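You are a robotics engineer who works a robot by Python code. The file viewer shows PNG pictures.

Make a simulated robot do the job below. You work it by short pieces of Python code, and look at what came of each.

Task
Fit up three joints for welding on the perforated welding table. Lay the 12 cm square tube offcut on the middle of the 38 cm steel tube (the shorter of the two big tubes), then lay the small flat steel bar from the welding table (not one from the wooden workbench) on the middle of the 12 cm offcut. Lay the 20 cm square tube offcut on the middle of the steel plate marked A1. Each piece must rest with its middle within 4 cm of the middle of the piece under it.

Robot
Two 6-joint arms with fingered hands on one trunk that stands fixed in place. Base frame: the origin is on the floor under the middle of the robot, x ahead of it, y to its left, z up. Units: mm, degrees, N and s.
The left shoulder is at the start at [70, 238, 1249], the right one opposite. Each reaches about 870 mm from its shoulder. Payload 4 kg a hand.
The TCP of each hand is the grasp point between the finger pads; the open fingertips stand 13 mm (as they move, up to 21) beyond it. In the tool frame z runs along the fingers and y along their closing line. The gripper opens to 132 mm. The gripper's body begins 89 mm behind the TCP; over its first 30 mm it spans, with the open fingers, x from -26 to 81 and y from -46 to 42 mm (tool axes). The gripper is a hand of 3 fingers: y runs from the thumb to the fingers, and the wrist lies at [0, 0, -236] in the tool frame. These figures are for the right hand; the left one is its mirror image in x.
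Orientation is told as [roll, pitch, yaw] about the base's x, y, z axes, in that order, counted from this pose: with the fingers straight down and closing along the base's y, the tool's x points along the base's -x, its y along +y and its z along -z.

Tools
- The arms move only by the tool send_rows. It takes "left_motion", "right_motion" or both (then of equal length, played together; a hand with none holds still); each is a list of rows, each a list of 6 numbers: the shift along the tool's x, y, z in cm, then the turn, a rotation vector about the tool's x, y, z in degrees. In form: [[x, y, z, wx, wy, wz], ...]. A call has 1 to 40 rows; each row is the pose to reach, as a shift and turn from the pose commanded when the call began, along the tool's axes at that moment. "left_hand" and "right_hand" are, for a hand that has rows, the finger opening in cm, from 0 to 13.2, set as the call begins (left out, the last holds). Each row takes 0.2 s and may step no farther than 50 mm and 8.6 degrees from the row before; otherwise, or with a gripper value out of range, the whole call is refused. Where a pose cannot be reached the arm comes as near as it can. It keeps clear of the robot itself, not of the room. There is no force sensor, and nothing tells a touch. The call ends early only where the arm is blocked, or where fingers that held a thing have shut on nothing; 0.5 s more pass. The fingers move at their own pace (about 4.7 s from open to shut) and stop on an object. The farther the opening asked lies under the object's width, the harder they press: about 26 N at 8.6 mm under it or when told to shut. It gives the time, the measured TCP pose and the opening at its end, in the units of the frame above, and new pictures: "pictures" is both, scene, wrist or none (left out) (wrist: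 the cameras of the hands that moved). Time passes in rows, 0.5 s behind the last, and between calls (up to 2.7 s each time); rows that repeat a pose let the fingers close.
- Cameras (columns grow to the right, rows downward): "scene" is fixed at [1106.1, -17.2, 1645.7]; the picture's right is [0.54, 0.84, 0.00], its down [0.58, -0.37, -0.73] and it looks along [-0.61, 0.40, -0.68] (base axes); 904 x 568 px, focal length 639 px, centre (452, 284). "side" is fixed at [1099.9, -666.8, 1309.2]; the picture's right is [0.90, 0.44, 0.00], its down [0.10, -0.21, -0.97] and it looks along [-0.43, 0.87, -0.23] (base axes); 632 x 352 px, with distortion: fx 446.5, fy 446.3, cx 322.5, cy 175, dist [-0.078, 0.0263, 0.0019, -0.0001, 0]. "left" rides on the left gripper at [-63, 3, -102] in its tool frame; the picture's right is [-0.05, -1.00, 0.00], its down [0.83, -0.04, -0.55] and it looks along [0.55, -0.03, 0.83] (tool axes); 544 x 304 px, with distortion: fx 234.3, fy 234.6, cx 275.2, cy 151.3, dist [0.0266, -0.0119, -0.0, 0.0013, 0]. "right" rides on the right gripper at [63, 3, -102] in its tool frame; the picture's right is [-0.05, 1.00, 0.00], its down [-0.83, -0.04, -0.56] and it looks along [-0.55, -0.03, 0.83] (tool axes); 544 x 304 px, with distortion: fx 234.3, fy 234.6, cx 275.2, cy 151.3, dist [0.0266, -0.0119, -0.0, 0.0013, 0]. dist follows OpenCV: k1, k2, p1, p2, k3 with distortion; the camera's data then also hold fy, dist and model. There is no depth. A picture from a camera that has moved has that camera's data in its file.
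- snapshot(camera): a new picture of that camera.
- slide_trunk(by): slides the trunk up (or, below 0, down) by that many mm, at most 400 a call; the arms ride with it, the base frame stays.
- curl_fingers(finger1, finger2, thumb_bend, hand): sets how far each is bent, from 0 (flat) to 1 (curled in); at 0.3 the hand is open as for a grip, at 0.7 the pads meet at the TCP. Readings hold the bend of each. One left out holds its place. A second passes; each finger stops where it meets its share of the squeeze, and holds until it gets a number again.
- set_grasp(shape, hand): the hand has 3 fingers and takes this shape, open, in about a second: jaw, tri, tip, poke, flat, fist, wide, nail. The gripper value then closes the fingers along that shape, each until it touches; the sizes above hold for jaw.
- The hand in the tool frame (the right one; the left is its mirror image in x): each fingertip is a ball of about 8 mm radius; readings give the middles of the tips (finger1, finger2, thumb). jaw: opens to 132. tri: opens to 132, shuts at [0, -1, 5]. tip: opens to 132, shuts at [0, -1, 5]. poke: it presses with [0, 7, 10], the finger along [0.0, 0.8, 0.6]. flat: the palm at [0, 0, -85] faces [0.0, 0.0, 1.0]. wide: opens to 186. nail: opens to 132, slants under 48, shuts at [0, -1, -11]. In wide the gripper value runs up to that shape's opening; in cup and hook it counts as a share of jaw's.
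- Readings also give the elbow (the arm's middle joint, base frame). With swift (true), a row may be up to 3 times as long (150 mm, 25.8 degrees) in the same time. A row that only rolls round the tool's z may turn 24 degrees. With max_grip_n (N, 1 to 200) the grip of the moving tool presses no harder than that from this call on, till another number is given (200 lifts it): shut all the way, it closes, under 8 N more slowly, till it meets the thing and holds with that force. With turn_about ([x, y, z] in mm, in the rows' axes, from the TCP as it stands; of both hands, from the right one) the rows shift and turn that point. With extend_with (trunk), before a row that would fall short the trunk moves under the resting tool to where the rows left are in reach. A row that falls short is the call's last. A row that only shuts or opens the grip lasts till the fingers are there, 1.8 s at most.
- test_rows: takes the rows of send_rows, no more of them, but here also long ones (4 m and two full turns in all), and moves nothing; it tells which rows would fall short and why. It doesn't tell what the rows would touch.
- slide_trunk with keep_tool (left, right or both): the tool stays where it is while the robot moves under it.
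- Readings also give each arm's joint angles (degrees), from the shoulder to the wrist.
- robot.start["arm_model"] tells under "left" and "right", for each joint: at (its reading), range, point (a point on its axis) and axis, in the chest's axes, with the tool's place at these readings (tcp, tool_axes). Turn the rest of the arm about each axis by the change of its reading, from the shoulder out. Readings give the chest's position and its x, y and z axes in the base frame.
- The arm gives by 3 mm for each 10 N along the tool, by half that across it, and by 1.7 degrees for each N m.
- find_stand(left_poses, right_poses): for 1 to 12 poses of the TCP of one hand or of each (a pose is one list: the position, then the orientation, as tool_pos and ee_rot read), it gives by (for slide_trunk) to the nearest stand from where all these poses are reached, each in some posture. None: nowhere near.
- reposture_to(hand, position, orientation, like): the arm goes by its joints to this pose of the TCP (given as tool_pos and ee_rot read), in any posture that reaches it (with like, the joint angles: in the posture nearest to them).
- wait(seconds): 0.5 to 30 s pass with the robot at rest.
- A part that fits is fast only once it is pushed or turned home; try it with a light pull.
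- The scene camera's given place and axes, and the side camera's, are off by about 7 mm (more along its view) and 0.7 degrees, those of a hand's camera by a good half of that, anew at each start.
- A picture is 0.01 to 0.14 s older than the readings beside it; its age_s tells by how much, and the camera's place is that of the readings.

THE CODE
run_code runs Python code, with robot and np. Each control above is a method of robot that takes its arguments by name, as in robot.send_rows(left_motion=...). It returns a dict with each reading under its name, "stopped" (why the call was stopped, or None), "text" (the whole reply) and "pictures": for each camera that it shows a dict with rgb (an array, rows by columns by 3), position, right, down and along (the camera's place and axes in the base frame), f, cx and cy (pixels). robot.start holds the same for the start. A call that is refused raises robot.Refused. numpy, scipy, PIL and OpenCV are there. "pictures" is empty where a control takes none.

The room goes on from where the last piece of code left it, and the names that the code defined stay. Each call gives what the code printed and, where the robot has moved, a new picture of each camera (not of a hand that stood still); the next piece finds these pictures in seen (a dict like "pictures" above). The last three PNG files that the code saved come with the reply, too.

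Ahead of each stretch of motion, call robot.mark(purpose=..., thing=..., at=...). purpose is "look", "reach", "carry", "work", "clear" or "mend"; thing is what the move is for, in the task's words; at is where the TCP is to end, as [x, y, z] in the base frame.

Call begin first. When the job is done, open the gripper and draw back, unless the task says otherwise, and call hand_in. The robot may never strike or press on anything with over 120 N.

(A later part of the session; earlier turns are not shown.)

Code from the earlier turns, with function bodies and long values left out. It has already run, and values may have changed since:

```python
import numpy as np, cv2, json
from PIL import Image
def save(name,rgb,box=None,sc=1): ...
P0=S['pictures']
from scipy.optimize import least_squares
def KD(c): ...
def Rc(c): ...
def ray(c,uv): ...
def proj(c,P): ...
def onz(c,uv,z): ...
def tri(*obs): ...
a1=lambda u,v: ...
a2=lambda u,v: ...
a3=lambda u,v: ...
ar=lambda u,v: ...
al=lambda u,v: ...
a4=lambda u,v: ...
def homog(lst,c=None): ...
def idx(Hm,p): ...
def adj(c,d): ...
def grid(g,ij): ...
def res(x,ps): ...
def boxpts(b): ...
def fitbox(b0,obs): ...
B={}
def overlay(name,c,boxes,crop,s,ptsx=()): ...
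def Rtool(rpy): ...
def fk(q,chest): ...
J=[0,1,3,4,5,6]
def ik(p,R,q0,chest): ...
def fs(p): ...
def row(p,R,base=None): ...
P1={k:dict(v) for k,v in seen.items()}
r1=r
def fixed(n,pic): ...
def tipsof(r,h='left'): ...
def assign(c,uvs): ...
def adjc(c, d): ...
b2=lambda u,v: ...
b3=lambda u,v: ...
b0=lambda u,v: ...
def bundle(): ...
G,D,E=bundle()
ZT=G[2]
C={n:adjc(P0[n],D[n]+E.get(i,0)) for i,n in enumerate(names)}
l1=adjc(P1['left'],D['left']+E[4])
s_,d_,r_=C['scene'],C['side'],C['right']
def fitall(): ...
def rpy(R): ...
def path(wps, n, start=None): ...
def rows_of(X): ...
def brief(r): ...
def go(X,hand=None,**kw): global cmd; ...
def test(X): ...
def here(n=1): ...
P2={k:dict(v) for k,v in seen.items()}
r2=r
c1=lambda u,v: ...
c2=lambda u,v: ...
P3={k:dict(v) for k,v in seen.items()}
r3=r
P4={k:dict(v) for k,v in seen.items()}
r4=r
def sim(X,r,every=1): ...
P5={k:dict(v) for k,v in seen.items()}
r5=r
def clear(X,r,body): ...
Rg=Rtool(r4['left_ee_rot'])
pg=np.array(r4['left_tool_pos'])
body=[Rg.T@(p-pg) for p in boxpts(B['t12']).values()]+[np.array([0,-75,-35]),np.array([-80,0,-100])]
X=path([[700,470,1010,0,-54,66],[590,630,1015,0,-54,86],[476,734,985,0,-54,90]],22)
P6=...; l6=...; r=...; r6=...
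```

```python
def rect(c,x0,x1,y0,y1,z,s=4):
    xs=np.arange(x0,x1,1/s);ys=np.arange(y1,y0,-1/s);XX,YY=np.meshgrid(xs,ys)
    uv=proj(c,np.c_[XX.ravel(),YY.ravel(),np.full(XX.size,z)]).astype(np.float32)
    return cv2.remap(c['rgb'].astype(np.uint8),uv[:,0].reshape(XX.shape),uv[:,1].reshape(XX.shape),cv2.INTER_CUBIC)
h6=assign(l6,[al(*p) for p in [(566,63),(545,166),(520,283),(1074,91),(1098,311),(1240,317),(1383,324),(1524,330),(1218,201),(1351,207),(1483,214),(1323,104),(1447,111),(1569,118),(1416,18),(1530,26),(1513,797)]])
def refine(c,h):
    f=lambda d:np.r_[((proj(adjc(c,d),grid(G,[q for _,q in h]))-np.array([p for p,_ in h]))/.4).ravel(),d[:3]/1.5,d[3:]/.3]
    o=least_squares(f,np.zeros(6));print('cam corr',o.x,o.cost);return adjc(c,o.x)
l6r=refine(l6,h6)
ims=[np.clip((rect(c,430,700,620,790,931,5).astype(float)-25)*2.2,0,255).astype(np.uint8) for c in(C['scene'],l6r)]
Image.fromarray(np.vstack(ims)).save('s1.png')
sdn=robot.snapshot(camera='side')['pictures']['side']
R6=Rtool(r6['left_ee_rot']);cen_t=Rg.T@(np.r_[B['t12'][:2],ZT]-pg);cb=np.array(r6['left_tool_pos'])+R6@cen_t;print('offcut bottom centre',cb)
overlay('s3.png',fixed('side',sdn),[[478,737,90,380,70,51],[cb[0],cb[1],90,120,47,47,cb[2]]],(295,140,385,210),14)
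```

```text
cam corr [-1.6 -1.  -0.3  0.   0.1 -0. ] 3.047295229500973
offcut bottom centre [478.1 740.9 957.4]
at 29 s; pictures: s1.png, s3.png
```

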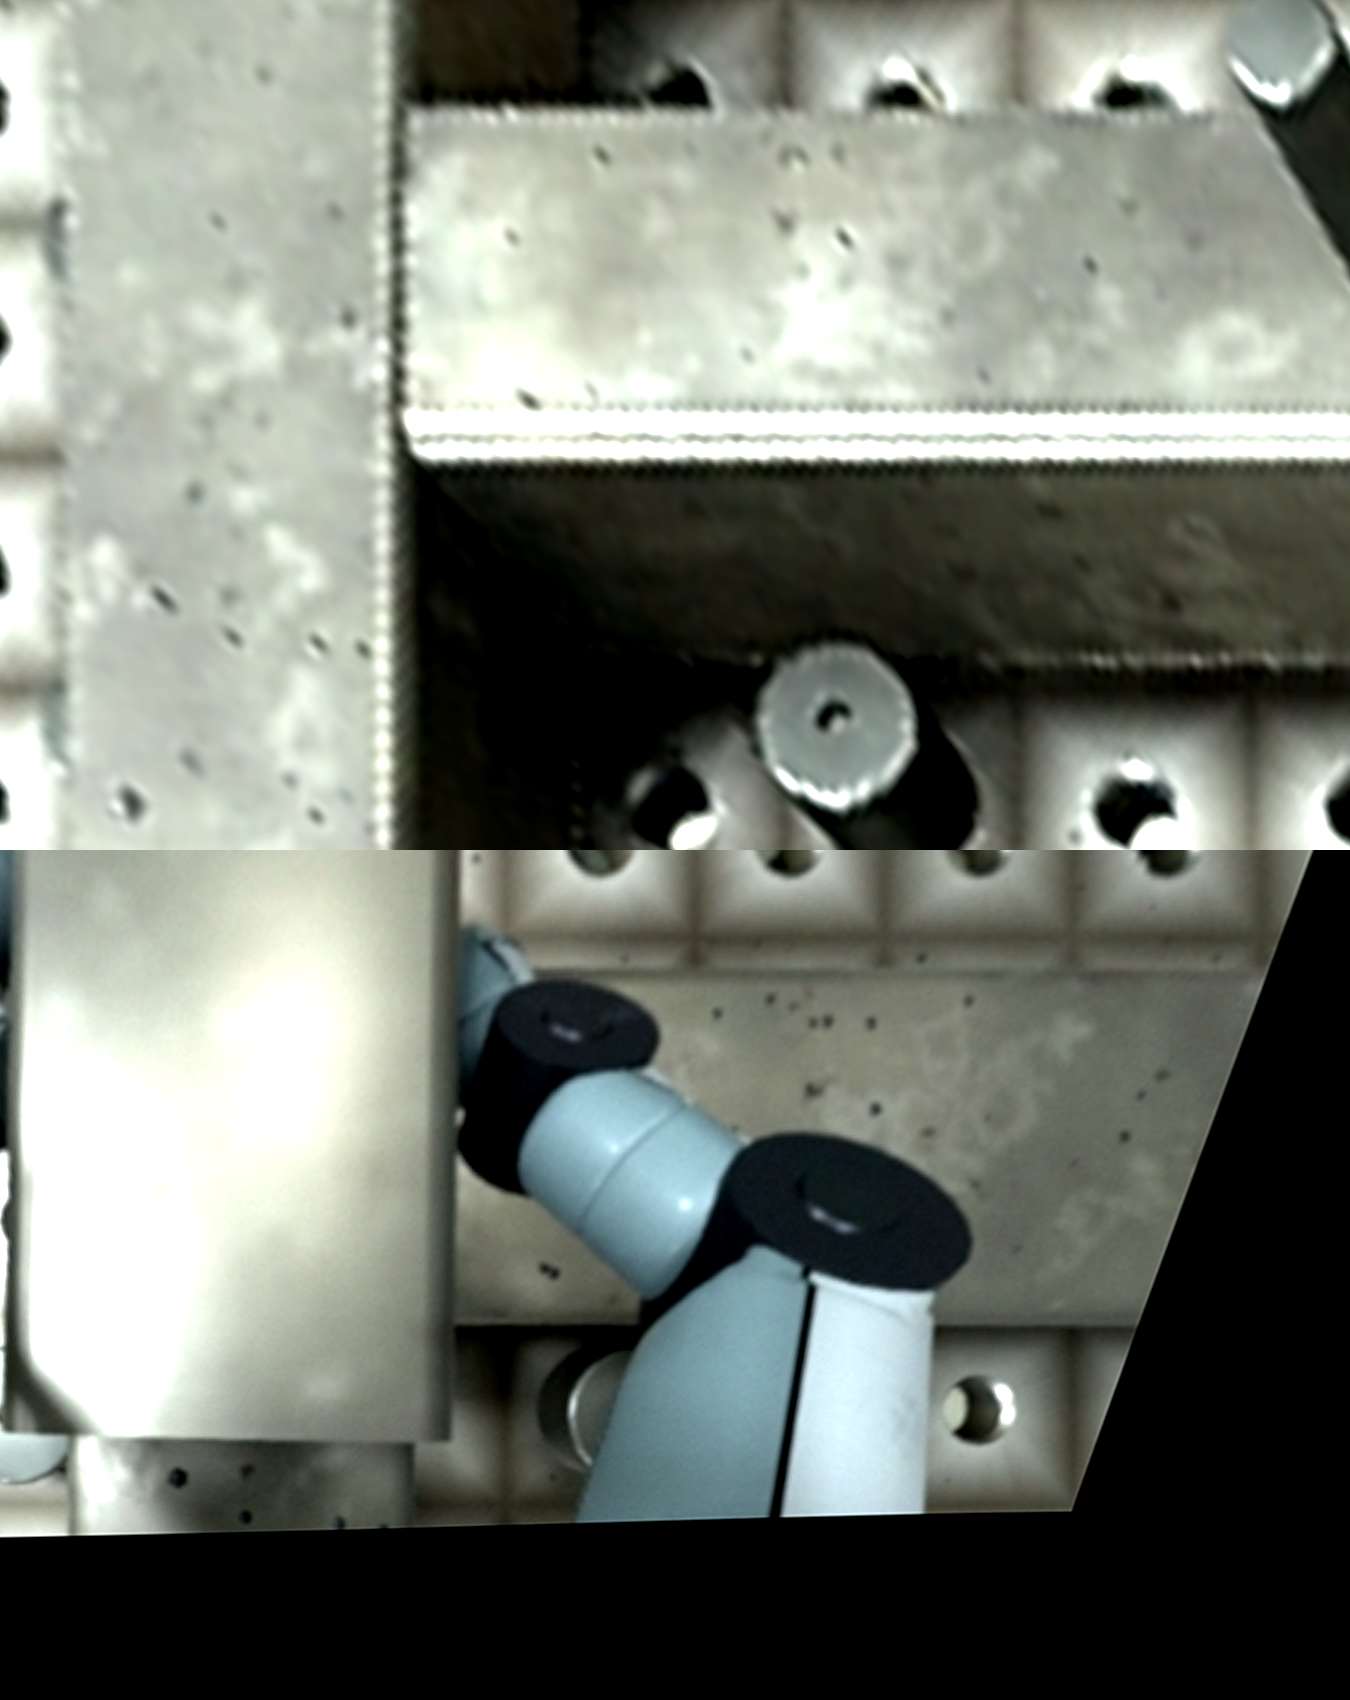

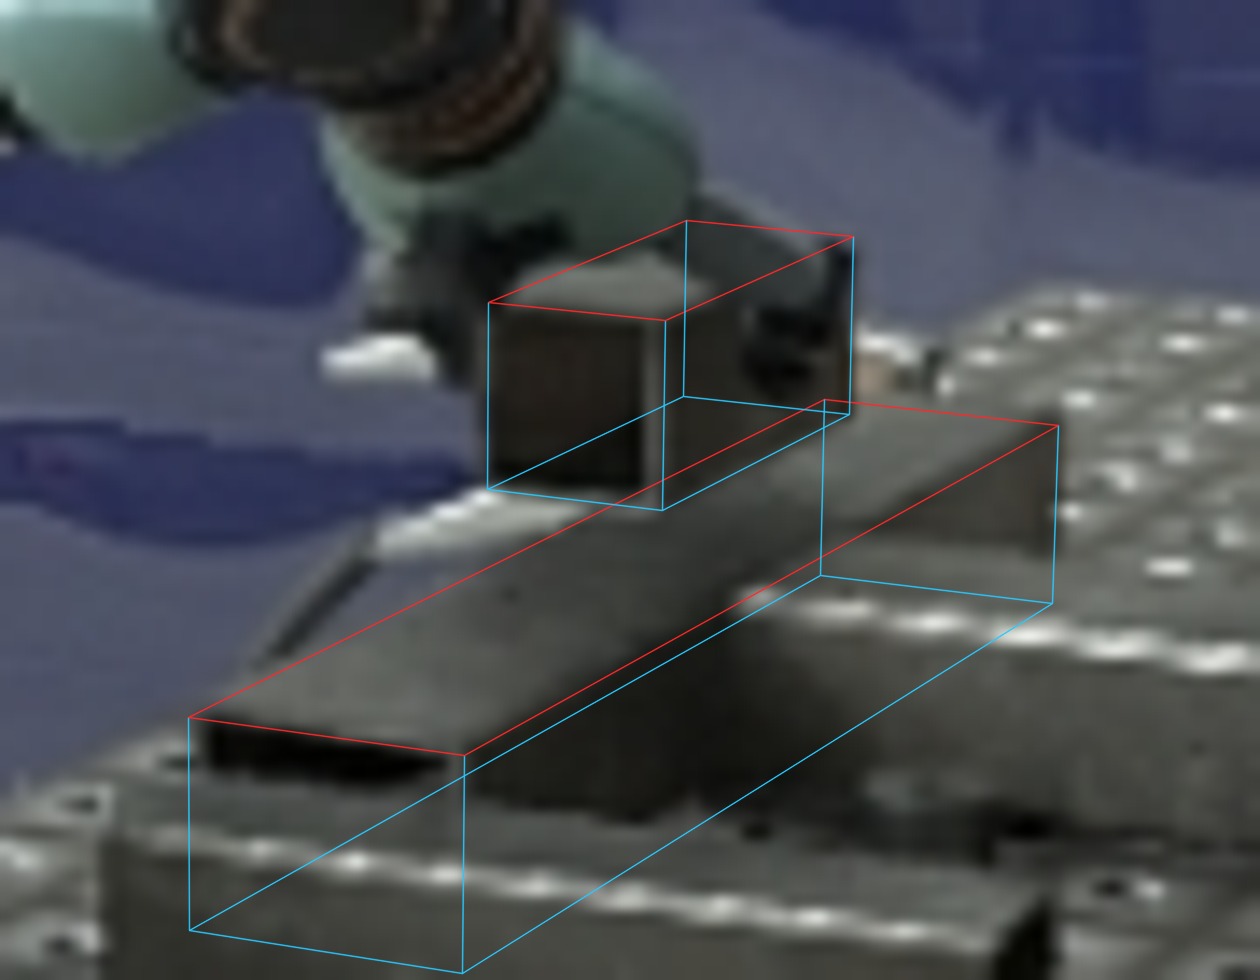

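```python
B['T']=np.array([479,734,90,380,70,55.5])
p12=np.array([476.5,727.5,961.5])
robot.mark(purpose="carry",thing="12 cm square tube offcut",at=p12.tolist())
r=go(path([np.r_[p12,0,-54,90]],6),pictures='wrist')
print('shift of offcut in hand picture',cv2.phaseCorrelate(*[cv2.cvtColor(p['left']['rgb'].astype(np.uint8),cv2.COLOR_RGB2GRAY)[20:250,235:320].astype(float) for p in(P6,r['pictures'])]))
sdn=robot.snapshot(camera='side')['pictures']['side']
save('s3.png',sdn['rgb'],(295,140,385,210),12)
```

```text
t 30.8 stopped None pos [476.2, 727.7, 964.0] rot [0.0, -54.0, 89.8] w 44.4 
 tips [[-12.0, 29.6, 5.1], [12.3, 29.7, 5.0], [-0.1, -30.9, 4.6]] bend [0.57, 0.57, 0.56] 
 q [25.8, 54.1, 0.0, 87.2, -2.8, -101.8, 158.9] elbow [181.4, 498.6, 994.2] chest [3.7, 1.3, 1149.9]
shift of offcut in hand picture ((0.0015640879683829212, -0.004773626540128362), 0.985494081648626)
at 31 s; pictures: scene, left, side, s3.png
```

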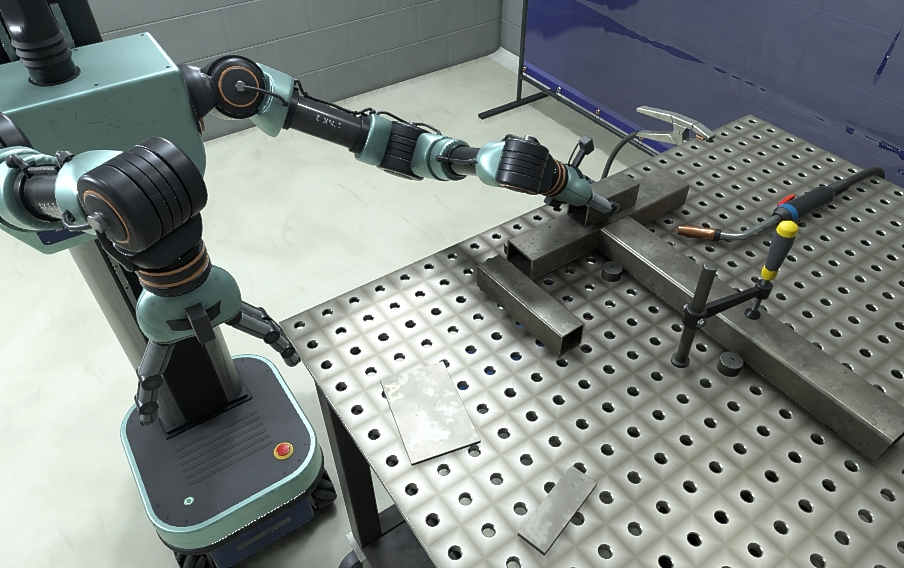

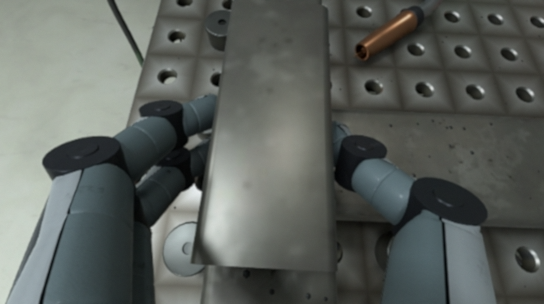

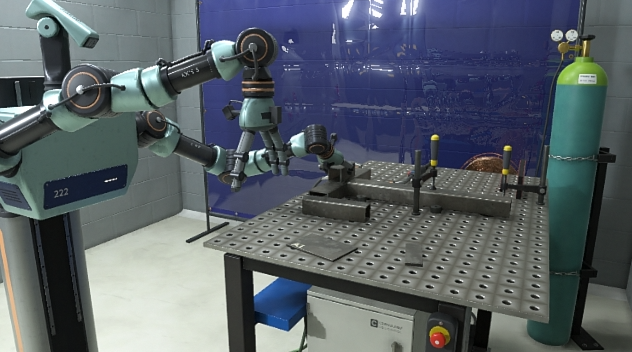

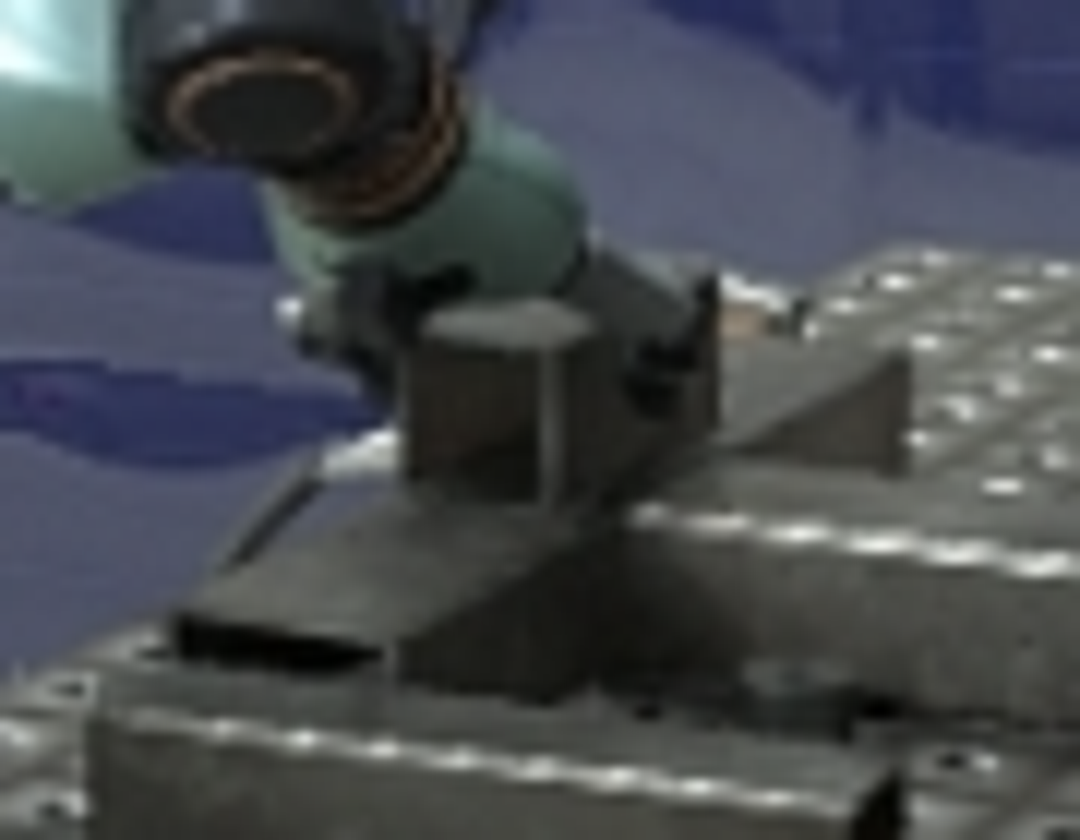

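```python
r7=r
def bargrasp(b,tilt,zt=880.):
    ub=np.array([np.cos(np.radians(b[2])),np.sin(np.radians(b[2])),0]);f2=np.array([12,67.5,5.]);th=np.array([0,-68.5,4.])
    def f(x):
        d=Rtool([x[0],-tilt,x[1]])@(f2-th);return [d[2]+1,np.cross(ub,d)[2]]
    x=least_squares(f,[0,15]).x;o=[x[0],-tilt,x[1]]
    return np.r_[np.array([b[0],b[1],zt+8.5])-.5*ub-Rtool(o)@(f2+th)/2,o]
for tilt in(41,42,43):
    gb=bargrasp(B['bar'],tilt);print(gb,np.linalg.norm(gb[:3]-236*Rtool(gb[3:])[:,2]-[71.7,236.8,1149.7]))
gb=bargrasp(B['bar'],42)
preb=gb+[-12,-3,50,0,0,0]
X=path([[476.5,715,1050,0,-54,90],[590,620,1045,0,-48,72],[740,420,1010,2,-43,40],preb],24)
sim(X,r,2);clear(X,r,[np.array([0,-85,0]),np.array([0,85,0]),np.array([-80,0,-100])]);test(X)
```

```text
[854.3 312.7 895.9   4.3 -41.    9.2] 638.4460021922921
[854.1 312.7 895.9   4.4 -42.    9.1] 635.6582348818088
[854.  312.7 895.9   4.6 -43.    9. ] 632.9401178198539
[477. 727. 964.   0. -54.  90.] [  26.   54.   87.   -3. -102.  159.] 0.0 elb [182. 497. 992.] wr [ 476.  536. 1103.] post 317.0
[478. 723. 987.   0. -54.  90.] [  28.   54.   88.   -3. -104.  156.] 0.0 elb [189. 497. 998.] wr [ 477.  532. 1126.] post 315.0
[ 489.  708. 1025.    0.  -53.   88.] [  35.   52.   89.   -6. -107.  150.] 0.0 elb [ 212.  489. 1004.] wr [ 483.  518. 1166.] post 299.0
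[ 528.  672. 1048.    0.  -51.   82.] [  43.   44.   88.  -11. -108.  141.] 0.0 elb [ 253.  461. 1002.] wr [ 502.  489. 1195.] post 252.0
[ 580.  623. 1043.    0.  -49.   73.] [  48.   35.   86.  -14. -106.  134.] 0.0 elb [287. 423. 995.] wr [ 528.  453. 1199.] post 194.0
[ 631.  564. 1035.    1.  -47.   63.] [  51.   27.   84.  -17. -103.  128.] 0.0 elb [316. 381. 992.] wr [ 555.  409. 1197.] post 151.0
[ 681.  499. 1023.    1.  -45.   53.] [ 54.  18.  80. -18. -99. 123.] 0.0 elb [337. 337. 992.] wr [ 583.  364. 1191.] post 147.0
[ 728.  440. 1007.    2.  -44.   41.] [ 56.  12.  74. -18. -93. 117.] 0.0 elb [351. 303. 997.] wr [ 610.  326. 1177.] post 180.0
[770. 390. 987.   3. -43.  30.] [ 58.   8.  66. -15. -86. 112.] 0.0 elb [ 360.  279. 1007.] wr [ 637.  300. 1160.] post 224.0
[804. 351. 969.   4. -42.  20.] [ 61.   5.  57. -13. -78. 106.] 0.0 elb [ 368.  265. 1021.] wr [ 660.  282. 1143.] post 264.0
[828. 325. 954.   4. -42.  13.] [ 64.   4.  48. -10. -72. 102.] 0.0 elb [ 375.  257. 1037.] wr [ 678.  272. 1129.] post 294.0
[841. 311. 947.   4. -42.  10.] [ 67.   3.  42.  -9. -67.  99.] 0.0 elb [ 380.  254. 1050.] wr [ 688.  267. 1122.] post 310.0
[842. 310. 946.   4. -42.   9.] [ 67.   3.  41.  -8. -67.  99.] 0.0 elb [ 380.  254. 1052.] wr [ 689.  267. 1121.] post 312.0
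arm axis to table 113 to post 102 ik err 0.0 qmin [  26.    3.   41.  -18. -109.   99.] qmax [ 67.  54.  89.  -3. -67. 159.]
every row is in reach
left fingertips at the last pose, as now bent (base frame): [[848.0, 341.0, 952.0], [830.0, 338.0, 936.0], [851.0, 280.0, 941.0]]
at 31 s; pictures: scene, side
```

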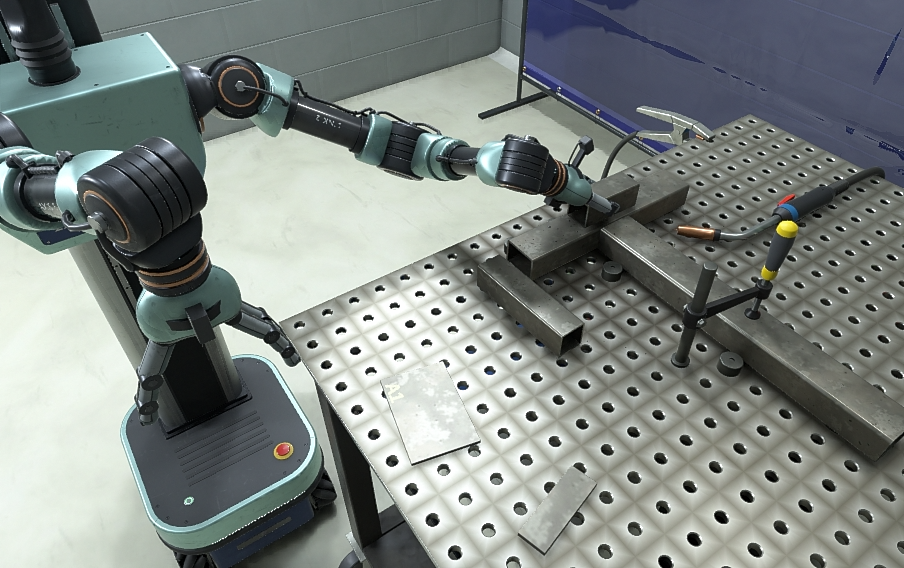

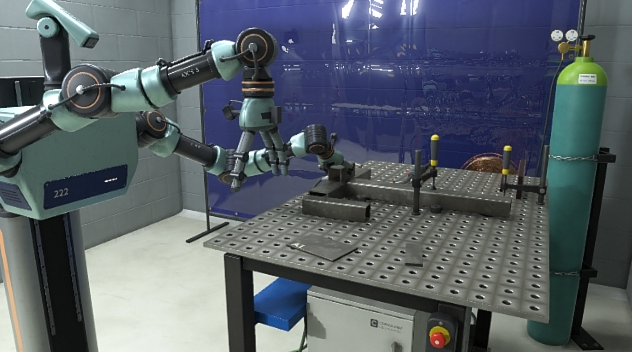

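```python
gb=bargrasp(B['bar'],43.5);preb=gb+[-10,-3,45,0,0,0]
robot.mark(purpose="clear",thing="12 cm square tube offcut",at=p12.tolist())
r=go(here(1),hand=6.5)
if r['left_gripper_width']>58:
    robot.mark(purpose="reach",thing="small flat steel bar",at=gb[:3].round().tolist())
    X=path([[476.5,715,1058,0,-54,90],[590,620,1045,0,-48,72],[740,420,1010,2,-44,40],preb],24)
    r=go(X,hand=13.2)
```

```text
t 32.1 stopped None pos [476.0, 726.3, 961.2] rot [0.2, -53.8, 89.8] w 63.5 
 tips [[-12.7, 40.1, 5.7], [12.3, 40.5, 4.5], [0.2, -41.2, 3.6]] bend [0.51, 0.51, 0.51] 
 q [25.4, 54.2, 0.0, 87.2, -2.5, -101.8, 159.1] elbow [178.2, 498.2, 992.6] chest [3.8, 1.2, 1149.7]
t 37.9 stopped None pos [844.4, 310.9, 939.6] rot [4.6, -43.5, 9.3] w 131.4 
 tips [[-12.7, 73.8, 5.1], [13.0, 73.9, 4.2], [0.3, -75.9, 3.6]] bend [0.3, 0.3, 0.27] 
 q [65.4, 2.7, 0.0, 42.8, -9.2, -65.4, 99.6] elbow [374.9, 253.9, 1043.2] chest [4.4, 1.1, 1148.8]
at 38 s; pictures: scene, left, side
```

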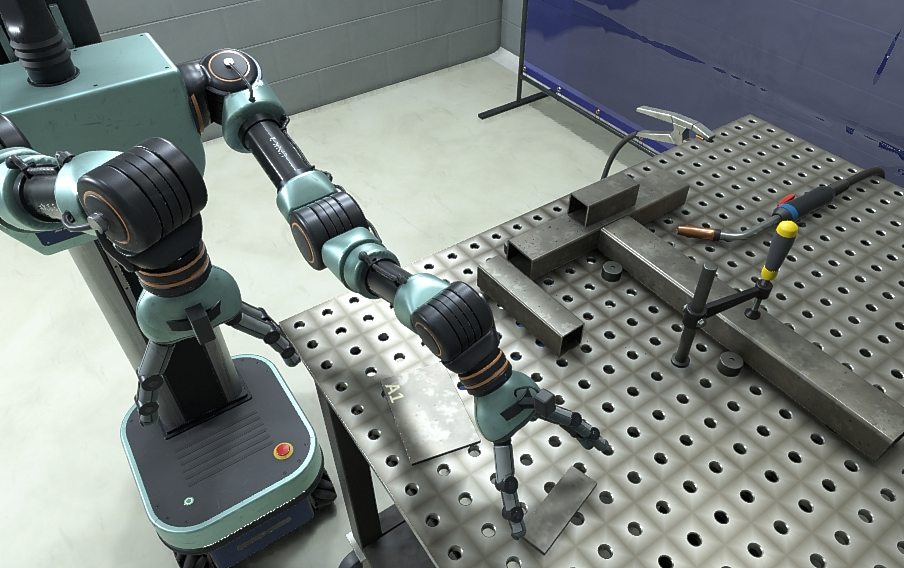

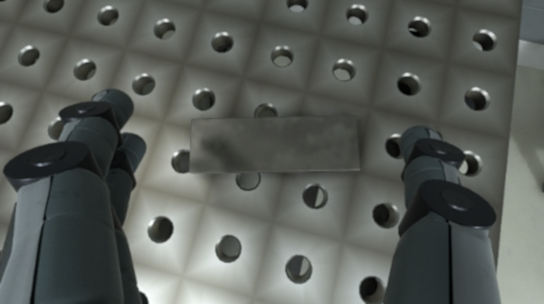

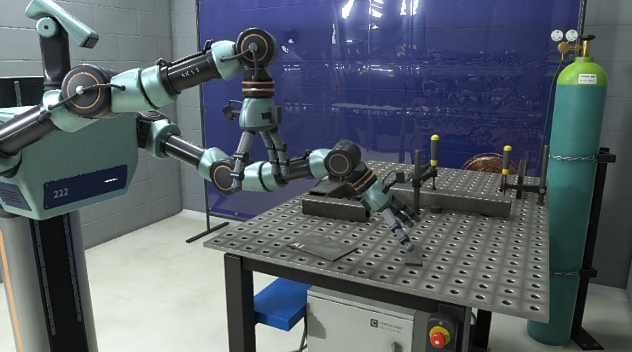

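```python
P8={k:dict(v) for k,v in seen.items()}; r8=r
l8=adjc(P8['left'],D['left'])
overlay('s1.png',l8,[B['bar']],(0,0,544,304),3,list(grid(G,[(i,j) for i in range(7,14) for j in range(0,8)]))+tipsof(r))
overlay('s2.png',fixed('scene',P8['scene']),[B['bar']],(485,415,630,565),8,tipsof(r))
overlay('s3.png',fixed('side',P8['side']),[B['bar']],(375,195,445,275),12,tipsof(r))
R8=Rtool(r['left_ee_rot']);print('cam in tool',R8.T@(P8['left']['position']-r['left_tool_pos']))
for PP,rr in((P1,r1),(P2,r2),(P3,r3),(P4,r4),(P5,r5),(P6,r6)): print(Rtool(rr['left_ee_rot']).T@(PP['left']['position']-rr['left_tool_pos']))
```

```text
cam in tool [ -64.3    2.6 -103.1]
[ -63.3    3.1 -102.6]
[ -63.     3.  -103.5]
[ -64.6    2.  -102.6]
[ -64.6    2.  -102.6]
[ -64.     1.2 -100.9]
[ -61.8    1.9 -102.2]
at 38 s; pictures: s1.png, s2.png, s3.png
```

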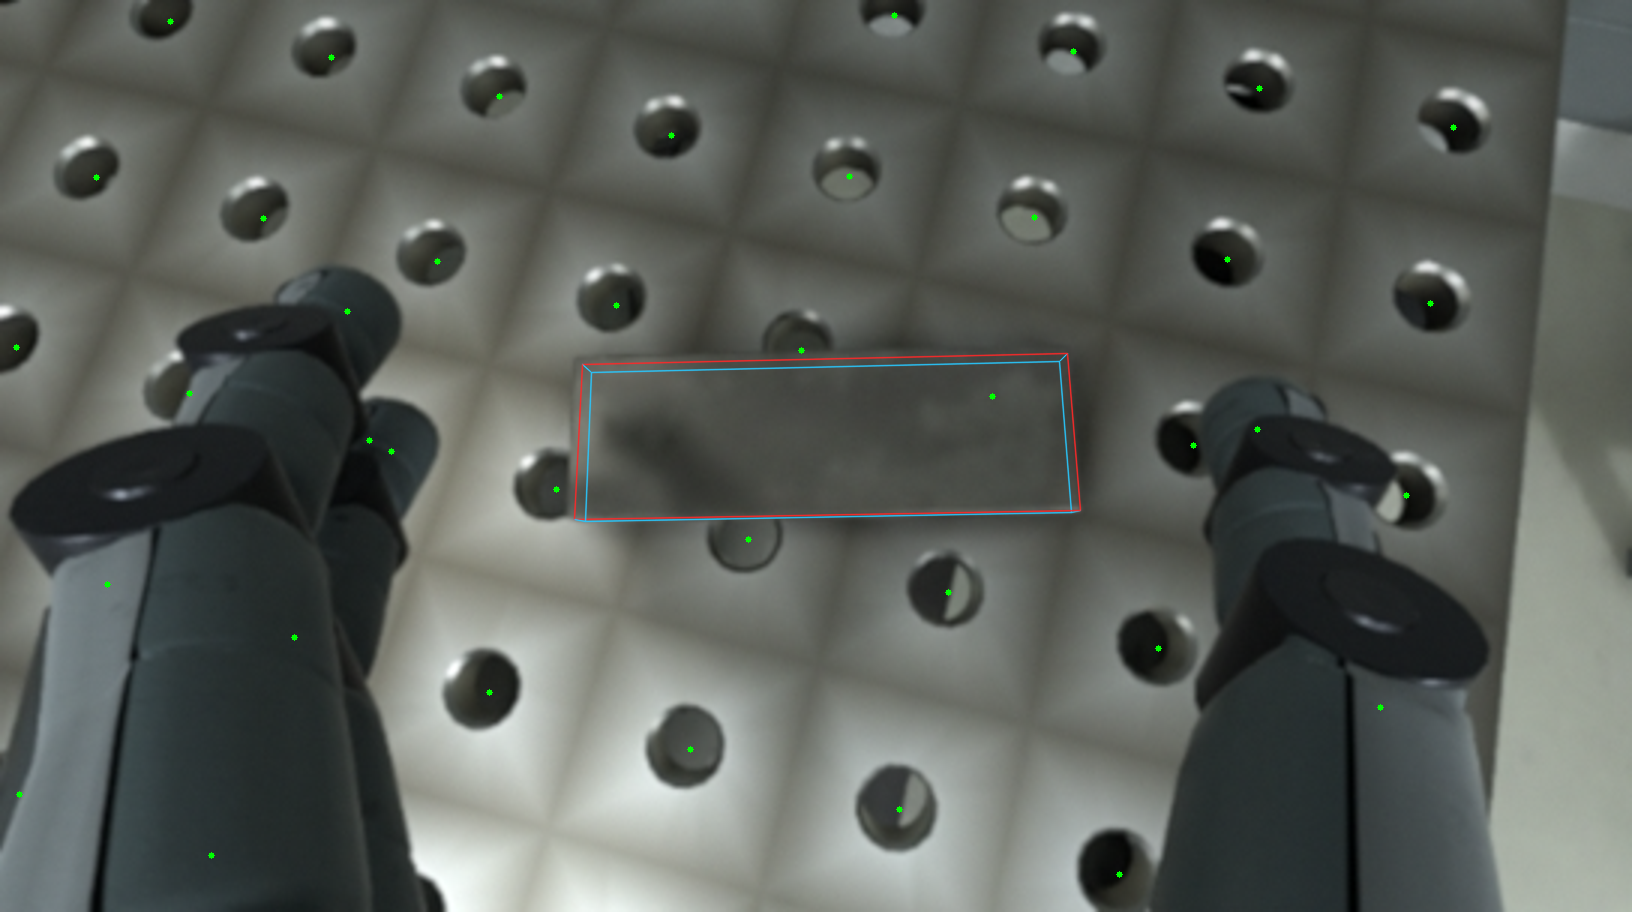

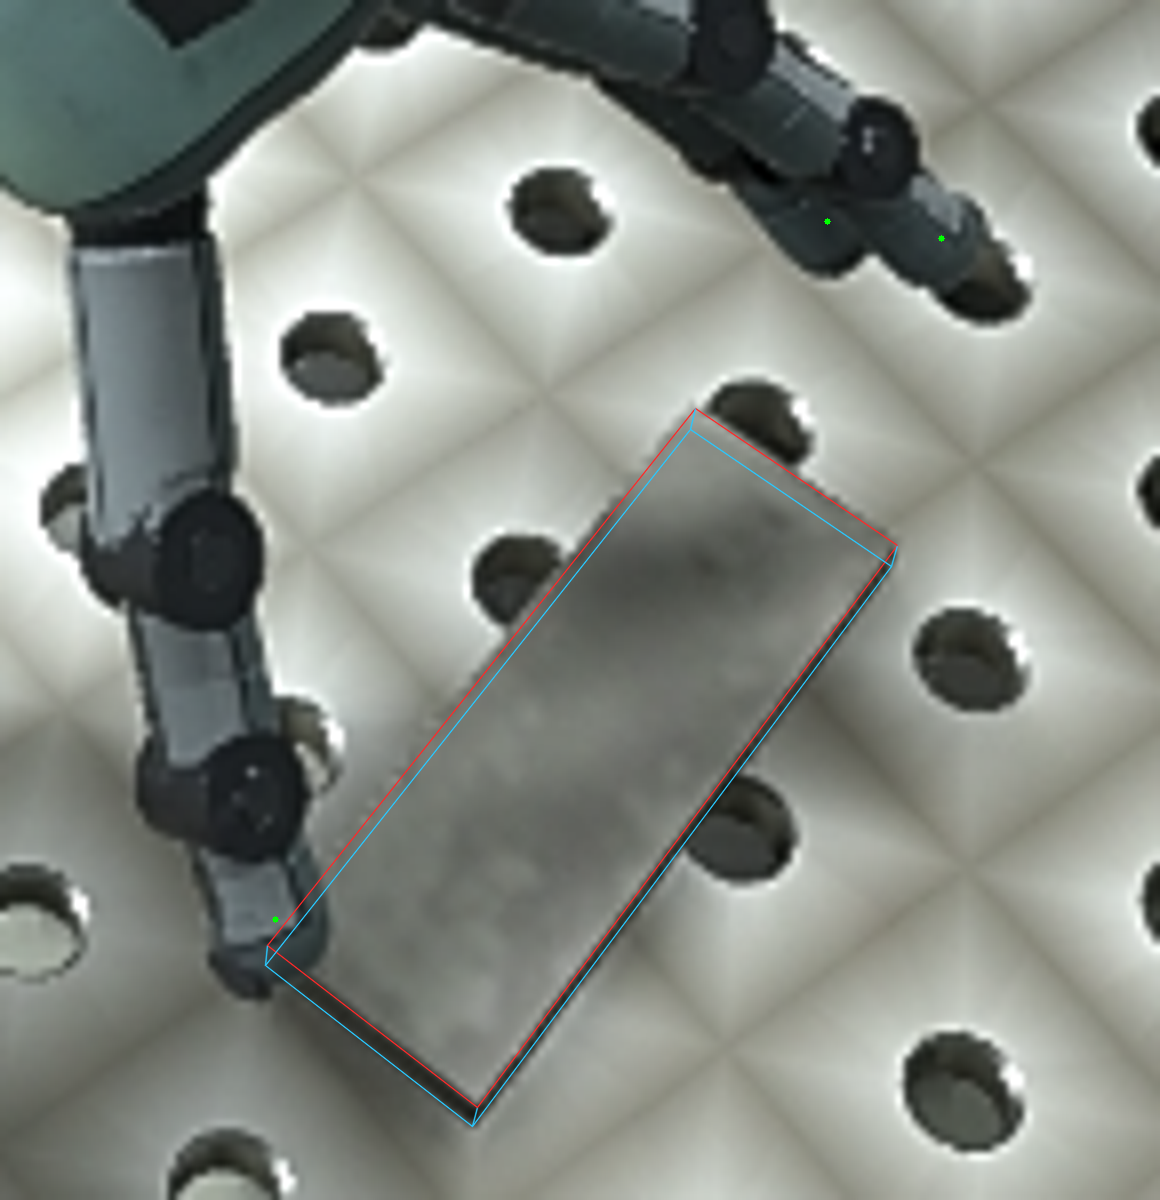

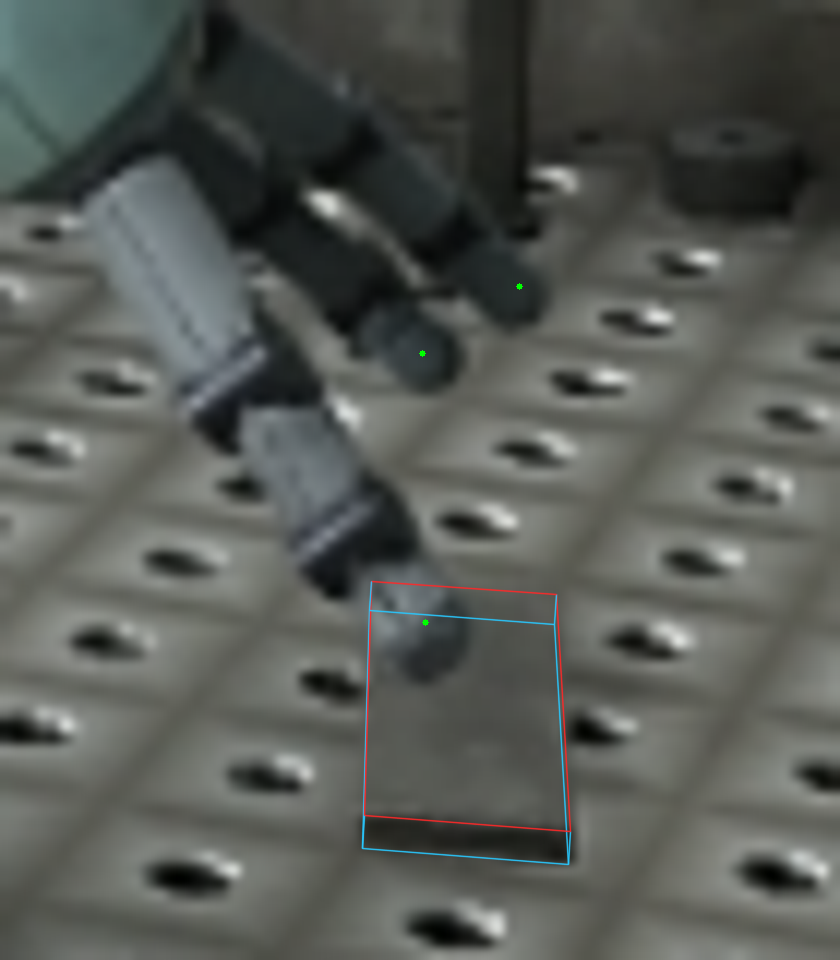

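```python
h8=assign(l8,[al(*p) for p in [(324,47),(494,87),(668,126),(847,169),(1032,210),(1227,252),(1432,297),(1071,44),(1259,81),(1454,121),(87,167),(255,209),(432,252),(611,297),(946,588),(1158,646),(482,688),(685,745),(897,807)]])
l8r=refine(l8,h8)
e2=lambda u,v:(485+u/8-.5,415+v/8-.5)
B['bar']=fitbox(B['bar'],[(l8r,al(574,356),(1,-1,1)),(l8r,al(1066,346),(-1,-1,1)),(l8r,al(1080,510),(-1,1,1)),(l8r,al(568,518),(1,1,1)),(s_,a1(672,853),(-1,1,1)),(s_,a1(778,931),(-1,-1,1)),(s_,a1(989,652),(1,-1,1)),(s_,a1(888,585),(1,1,1)),(s_,a1(777,943),(-1,-1,0)),(d_,a3(811,739),(-1,1,1)),(d_,a3(916,746),(-1,-1,1))])
print(B['bar'].round(2).tolist())
Rm=np.mean([Rtool(rr['left_ee_rot']).T@Rc(cc) for cc,rr in((l1,r1),(l6r,r6),(l8r,r8))],0)
tm=[Rtool(rr['left_ee_rot']).T@(cc['position']-rr['left_tool_pos']) for cc,rr in((l1,r1),(l6r,r6),(l8r,r8))];print(tm)
e3=lambda u,v:(375+u/12-.5,195+v/12-.5)
print('f2',tri((s_,e2(826,228)),(d_,e3(422,353))),'f1',tri((s_,e2(940,243)),(d_,e3(514,288))),'thumb',tri((s_,e2(273,928)),(d_,e3(425,628))),tipsof(r8))
overlay('s1.png',l8r,[B['bar']],(160,90,400,200),6)
save('s2.png',P0['scene']['rgb'],(510,520,570,565),16)
```

```text
cam corr [ 0.3  1.7  1.6  0.1  0.1 -0.1] 7.03039925392186
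[852.2 312.9 105.5 119.8  39.3   6.5] rms 0.36
[852.16, 312.87, 105.52, 119.8, 39.33, 6.47]
[array([-57.8,   1.1, -99.4]), array([-57.5,   1.3, -99. ]), array([-56.9,  -0. , -99.7])]
f2 (array([822.7, 380.9, 932.4]), [np.float64(0.4), np.float64(0.4)]) f1 (array([840.7, 385. , 948.2]), [np.float64(0.6), np.float64(0.6)]) thumb (array([863.4, 236.7, 931.6]), [np.float64(0.2), np.float64(0.2)]) [array([841. , 385.3, 948.9]), array([822. , 382.2, 931.9]), array([862.9, 237.6, 932.4])]
at 38 s; pictures: s1.png, s2.png
```

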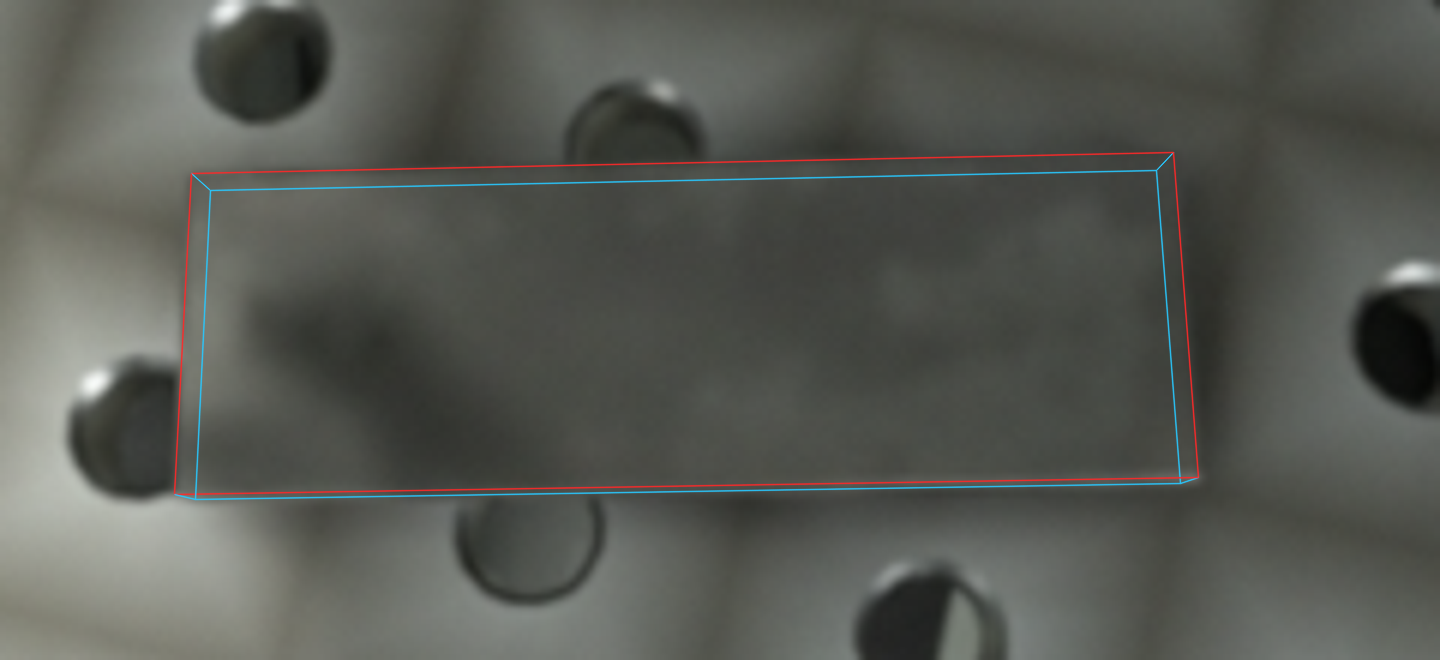

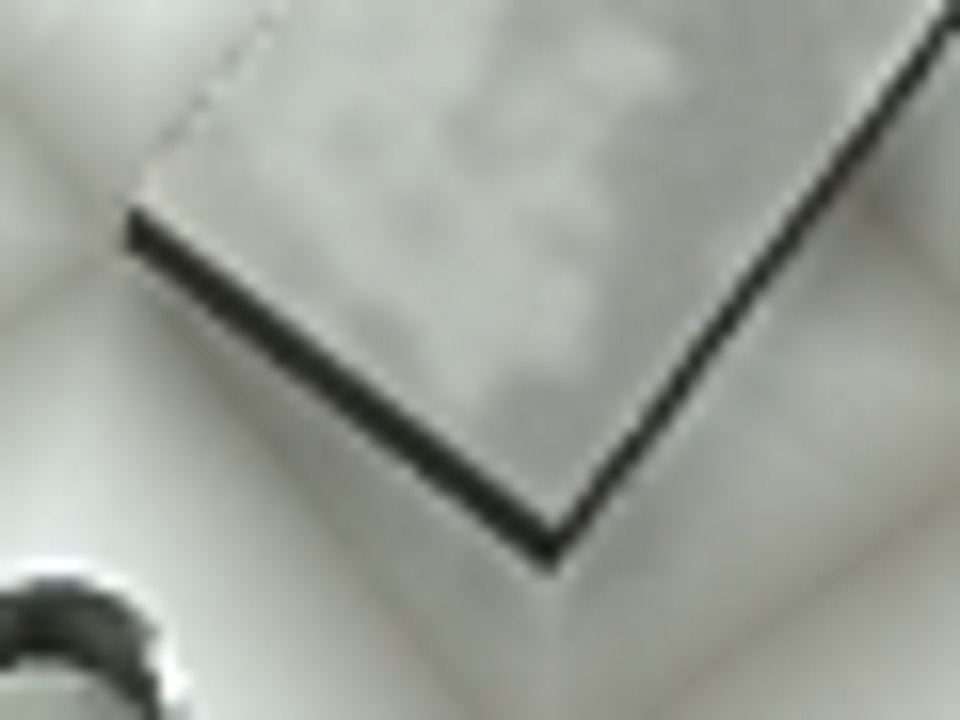

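```python
gb=preb+[9.5,3.1,-44.8,-.5,0,0]
X=path([gb+[-1,0,20,0,0,0],gb],7)
if test(X):
    robot.mark(purpose="reach",thing="small flat steel bar",at=gb[:3].round().tolist())
    r=go(X,pictures='both');print(gb,tipsof(r))
    P9={k:dict(v) for k,v in r['pictures'].items()}; r9=r
    P9['side']=robot.snapshot(camera='side')['pictures']['side']
    save('s1.png',P9['left']['rgb'],None,3)
    overlay('s2.png',fixed('scene',P9['scene']),[],(485,415,630,568),7,tipsof(r))
    overlay('s3.png',fixed('side',P9['side']),[],(380,210,445,280),12,tipsof(r))
```

```text
every row is in reach
left fingertips at the last pose, as now bent (base frame): [[850.0, 387.0, 904.0], [833.0, 385.0, 888.0], [872.0, 239.0, 889.0]]
t 39.7 stopped None pos [853.0, 312.0, 896.4] rot [4.4, -43.4, 8.8] w 131.4 
 tips [[-12.7, 73.8, 5.1], [13.0, 73.9, 4.2], [0.3, -75.9, 3.6]] bend [0.3, 0.3, 0.27] 
 q [66.9, 2.9, 0.0, 31.9, -9.5, -56.1, 100.6] elbow [375.9, 253.6, 1051.7] chest [4.2, 1.1, 1148.9]
[853.5 312.8 896.1   4.1 -43.5   9. ] [array([850.4, 386.5, 905.5]), array([831.3, 383.5, 888.5]), array([870.7, 238.4, 889.4])]
at 40 s; pictures: scene, left, side, s1.png, s2.png, s3.png
```

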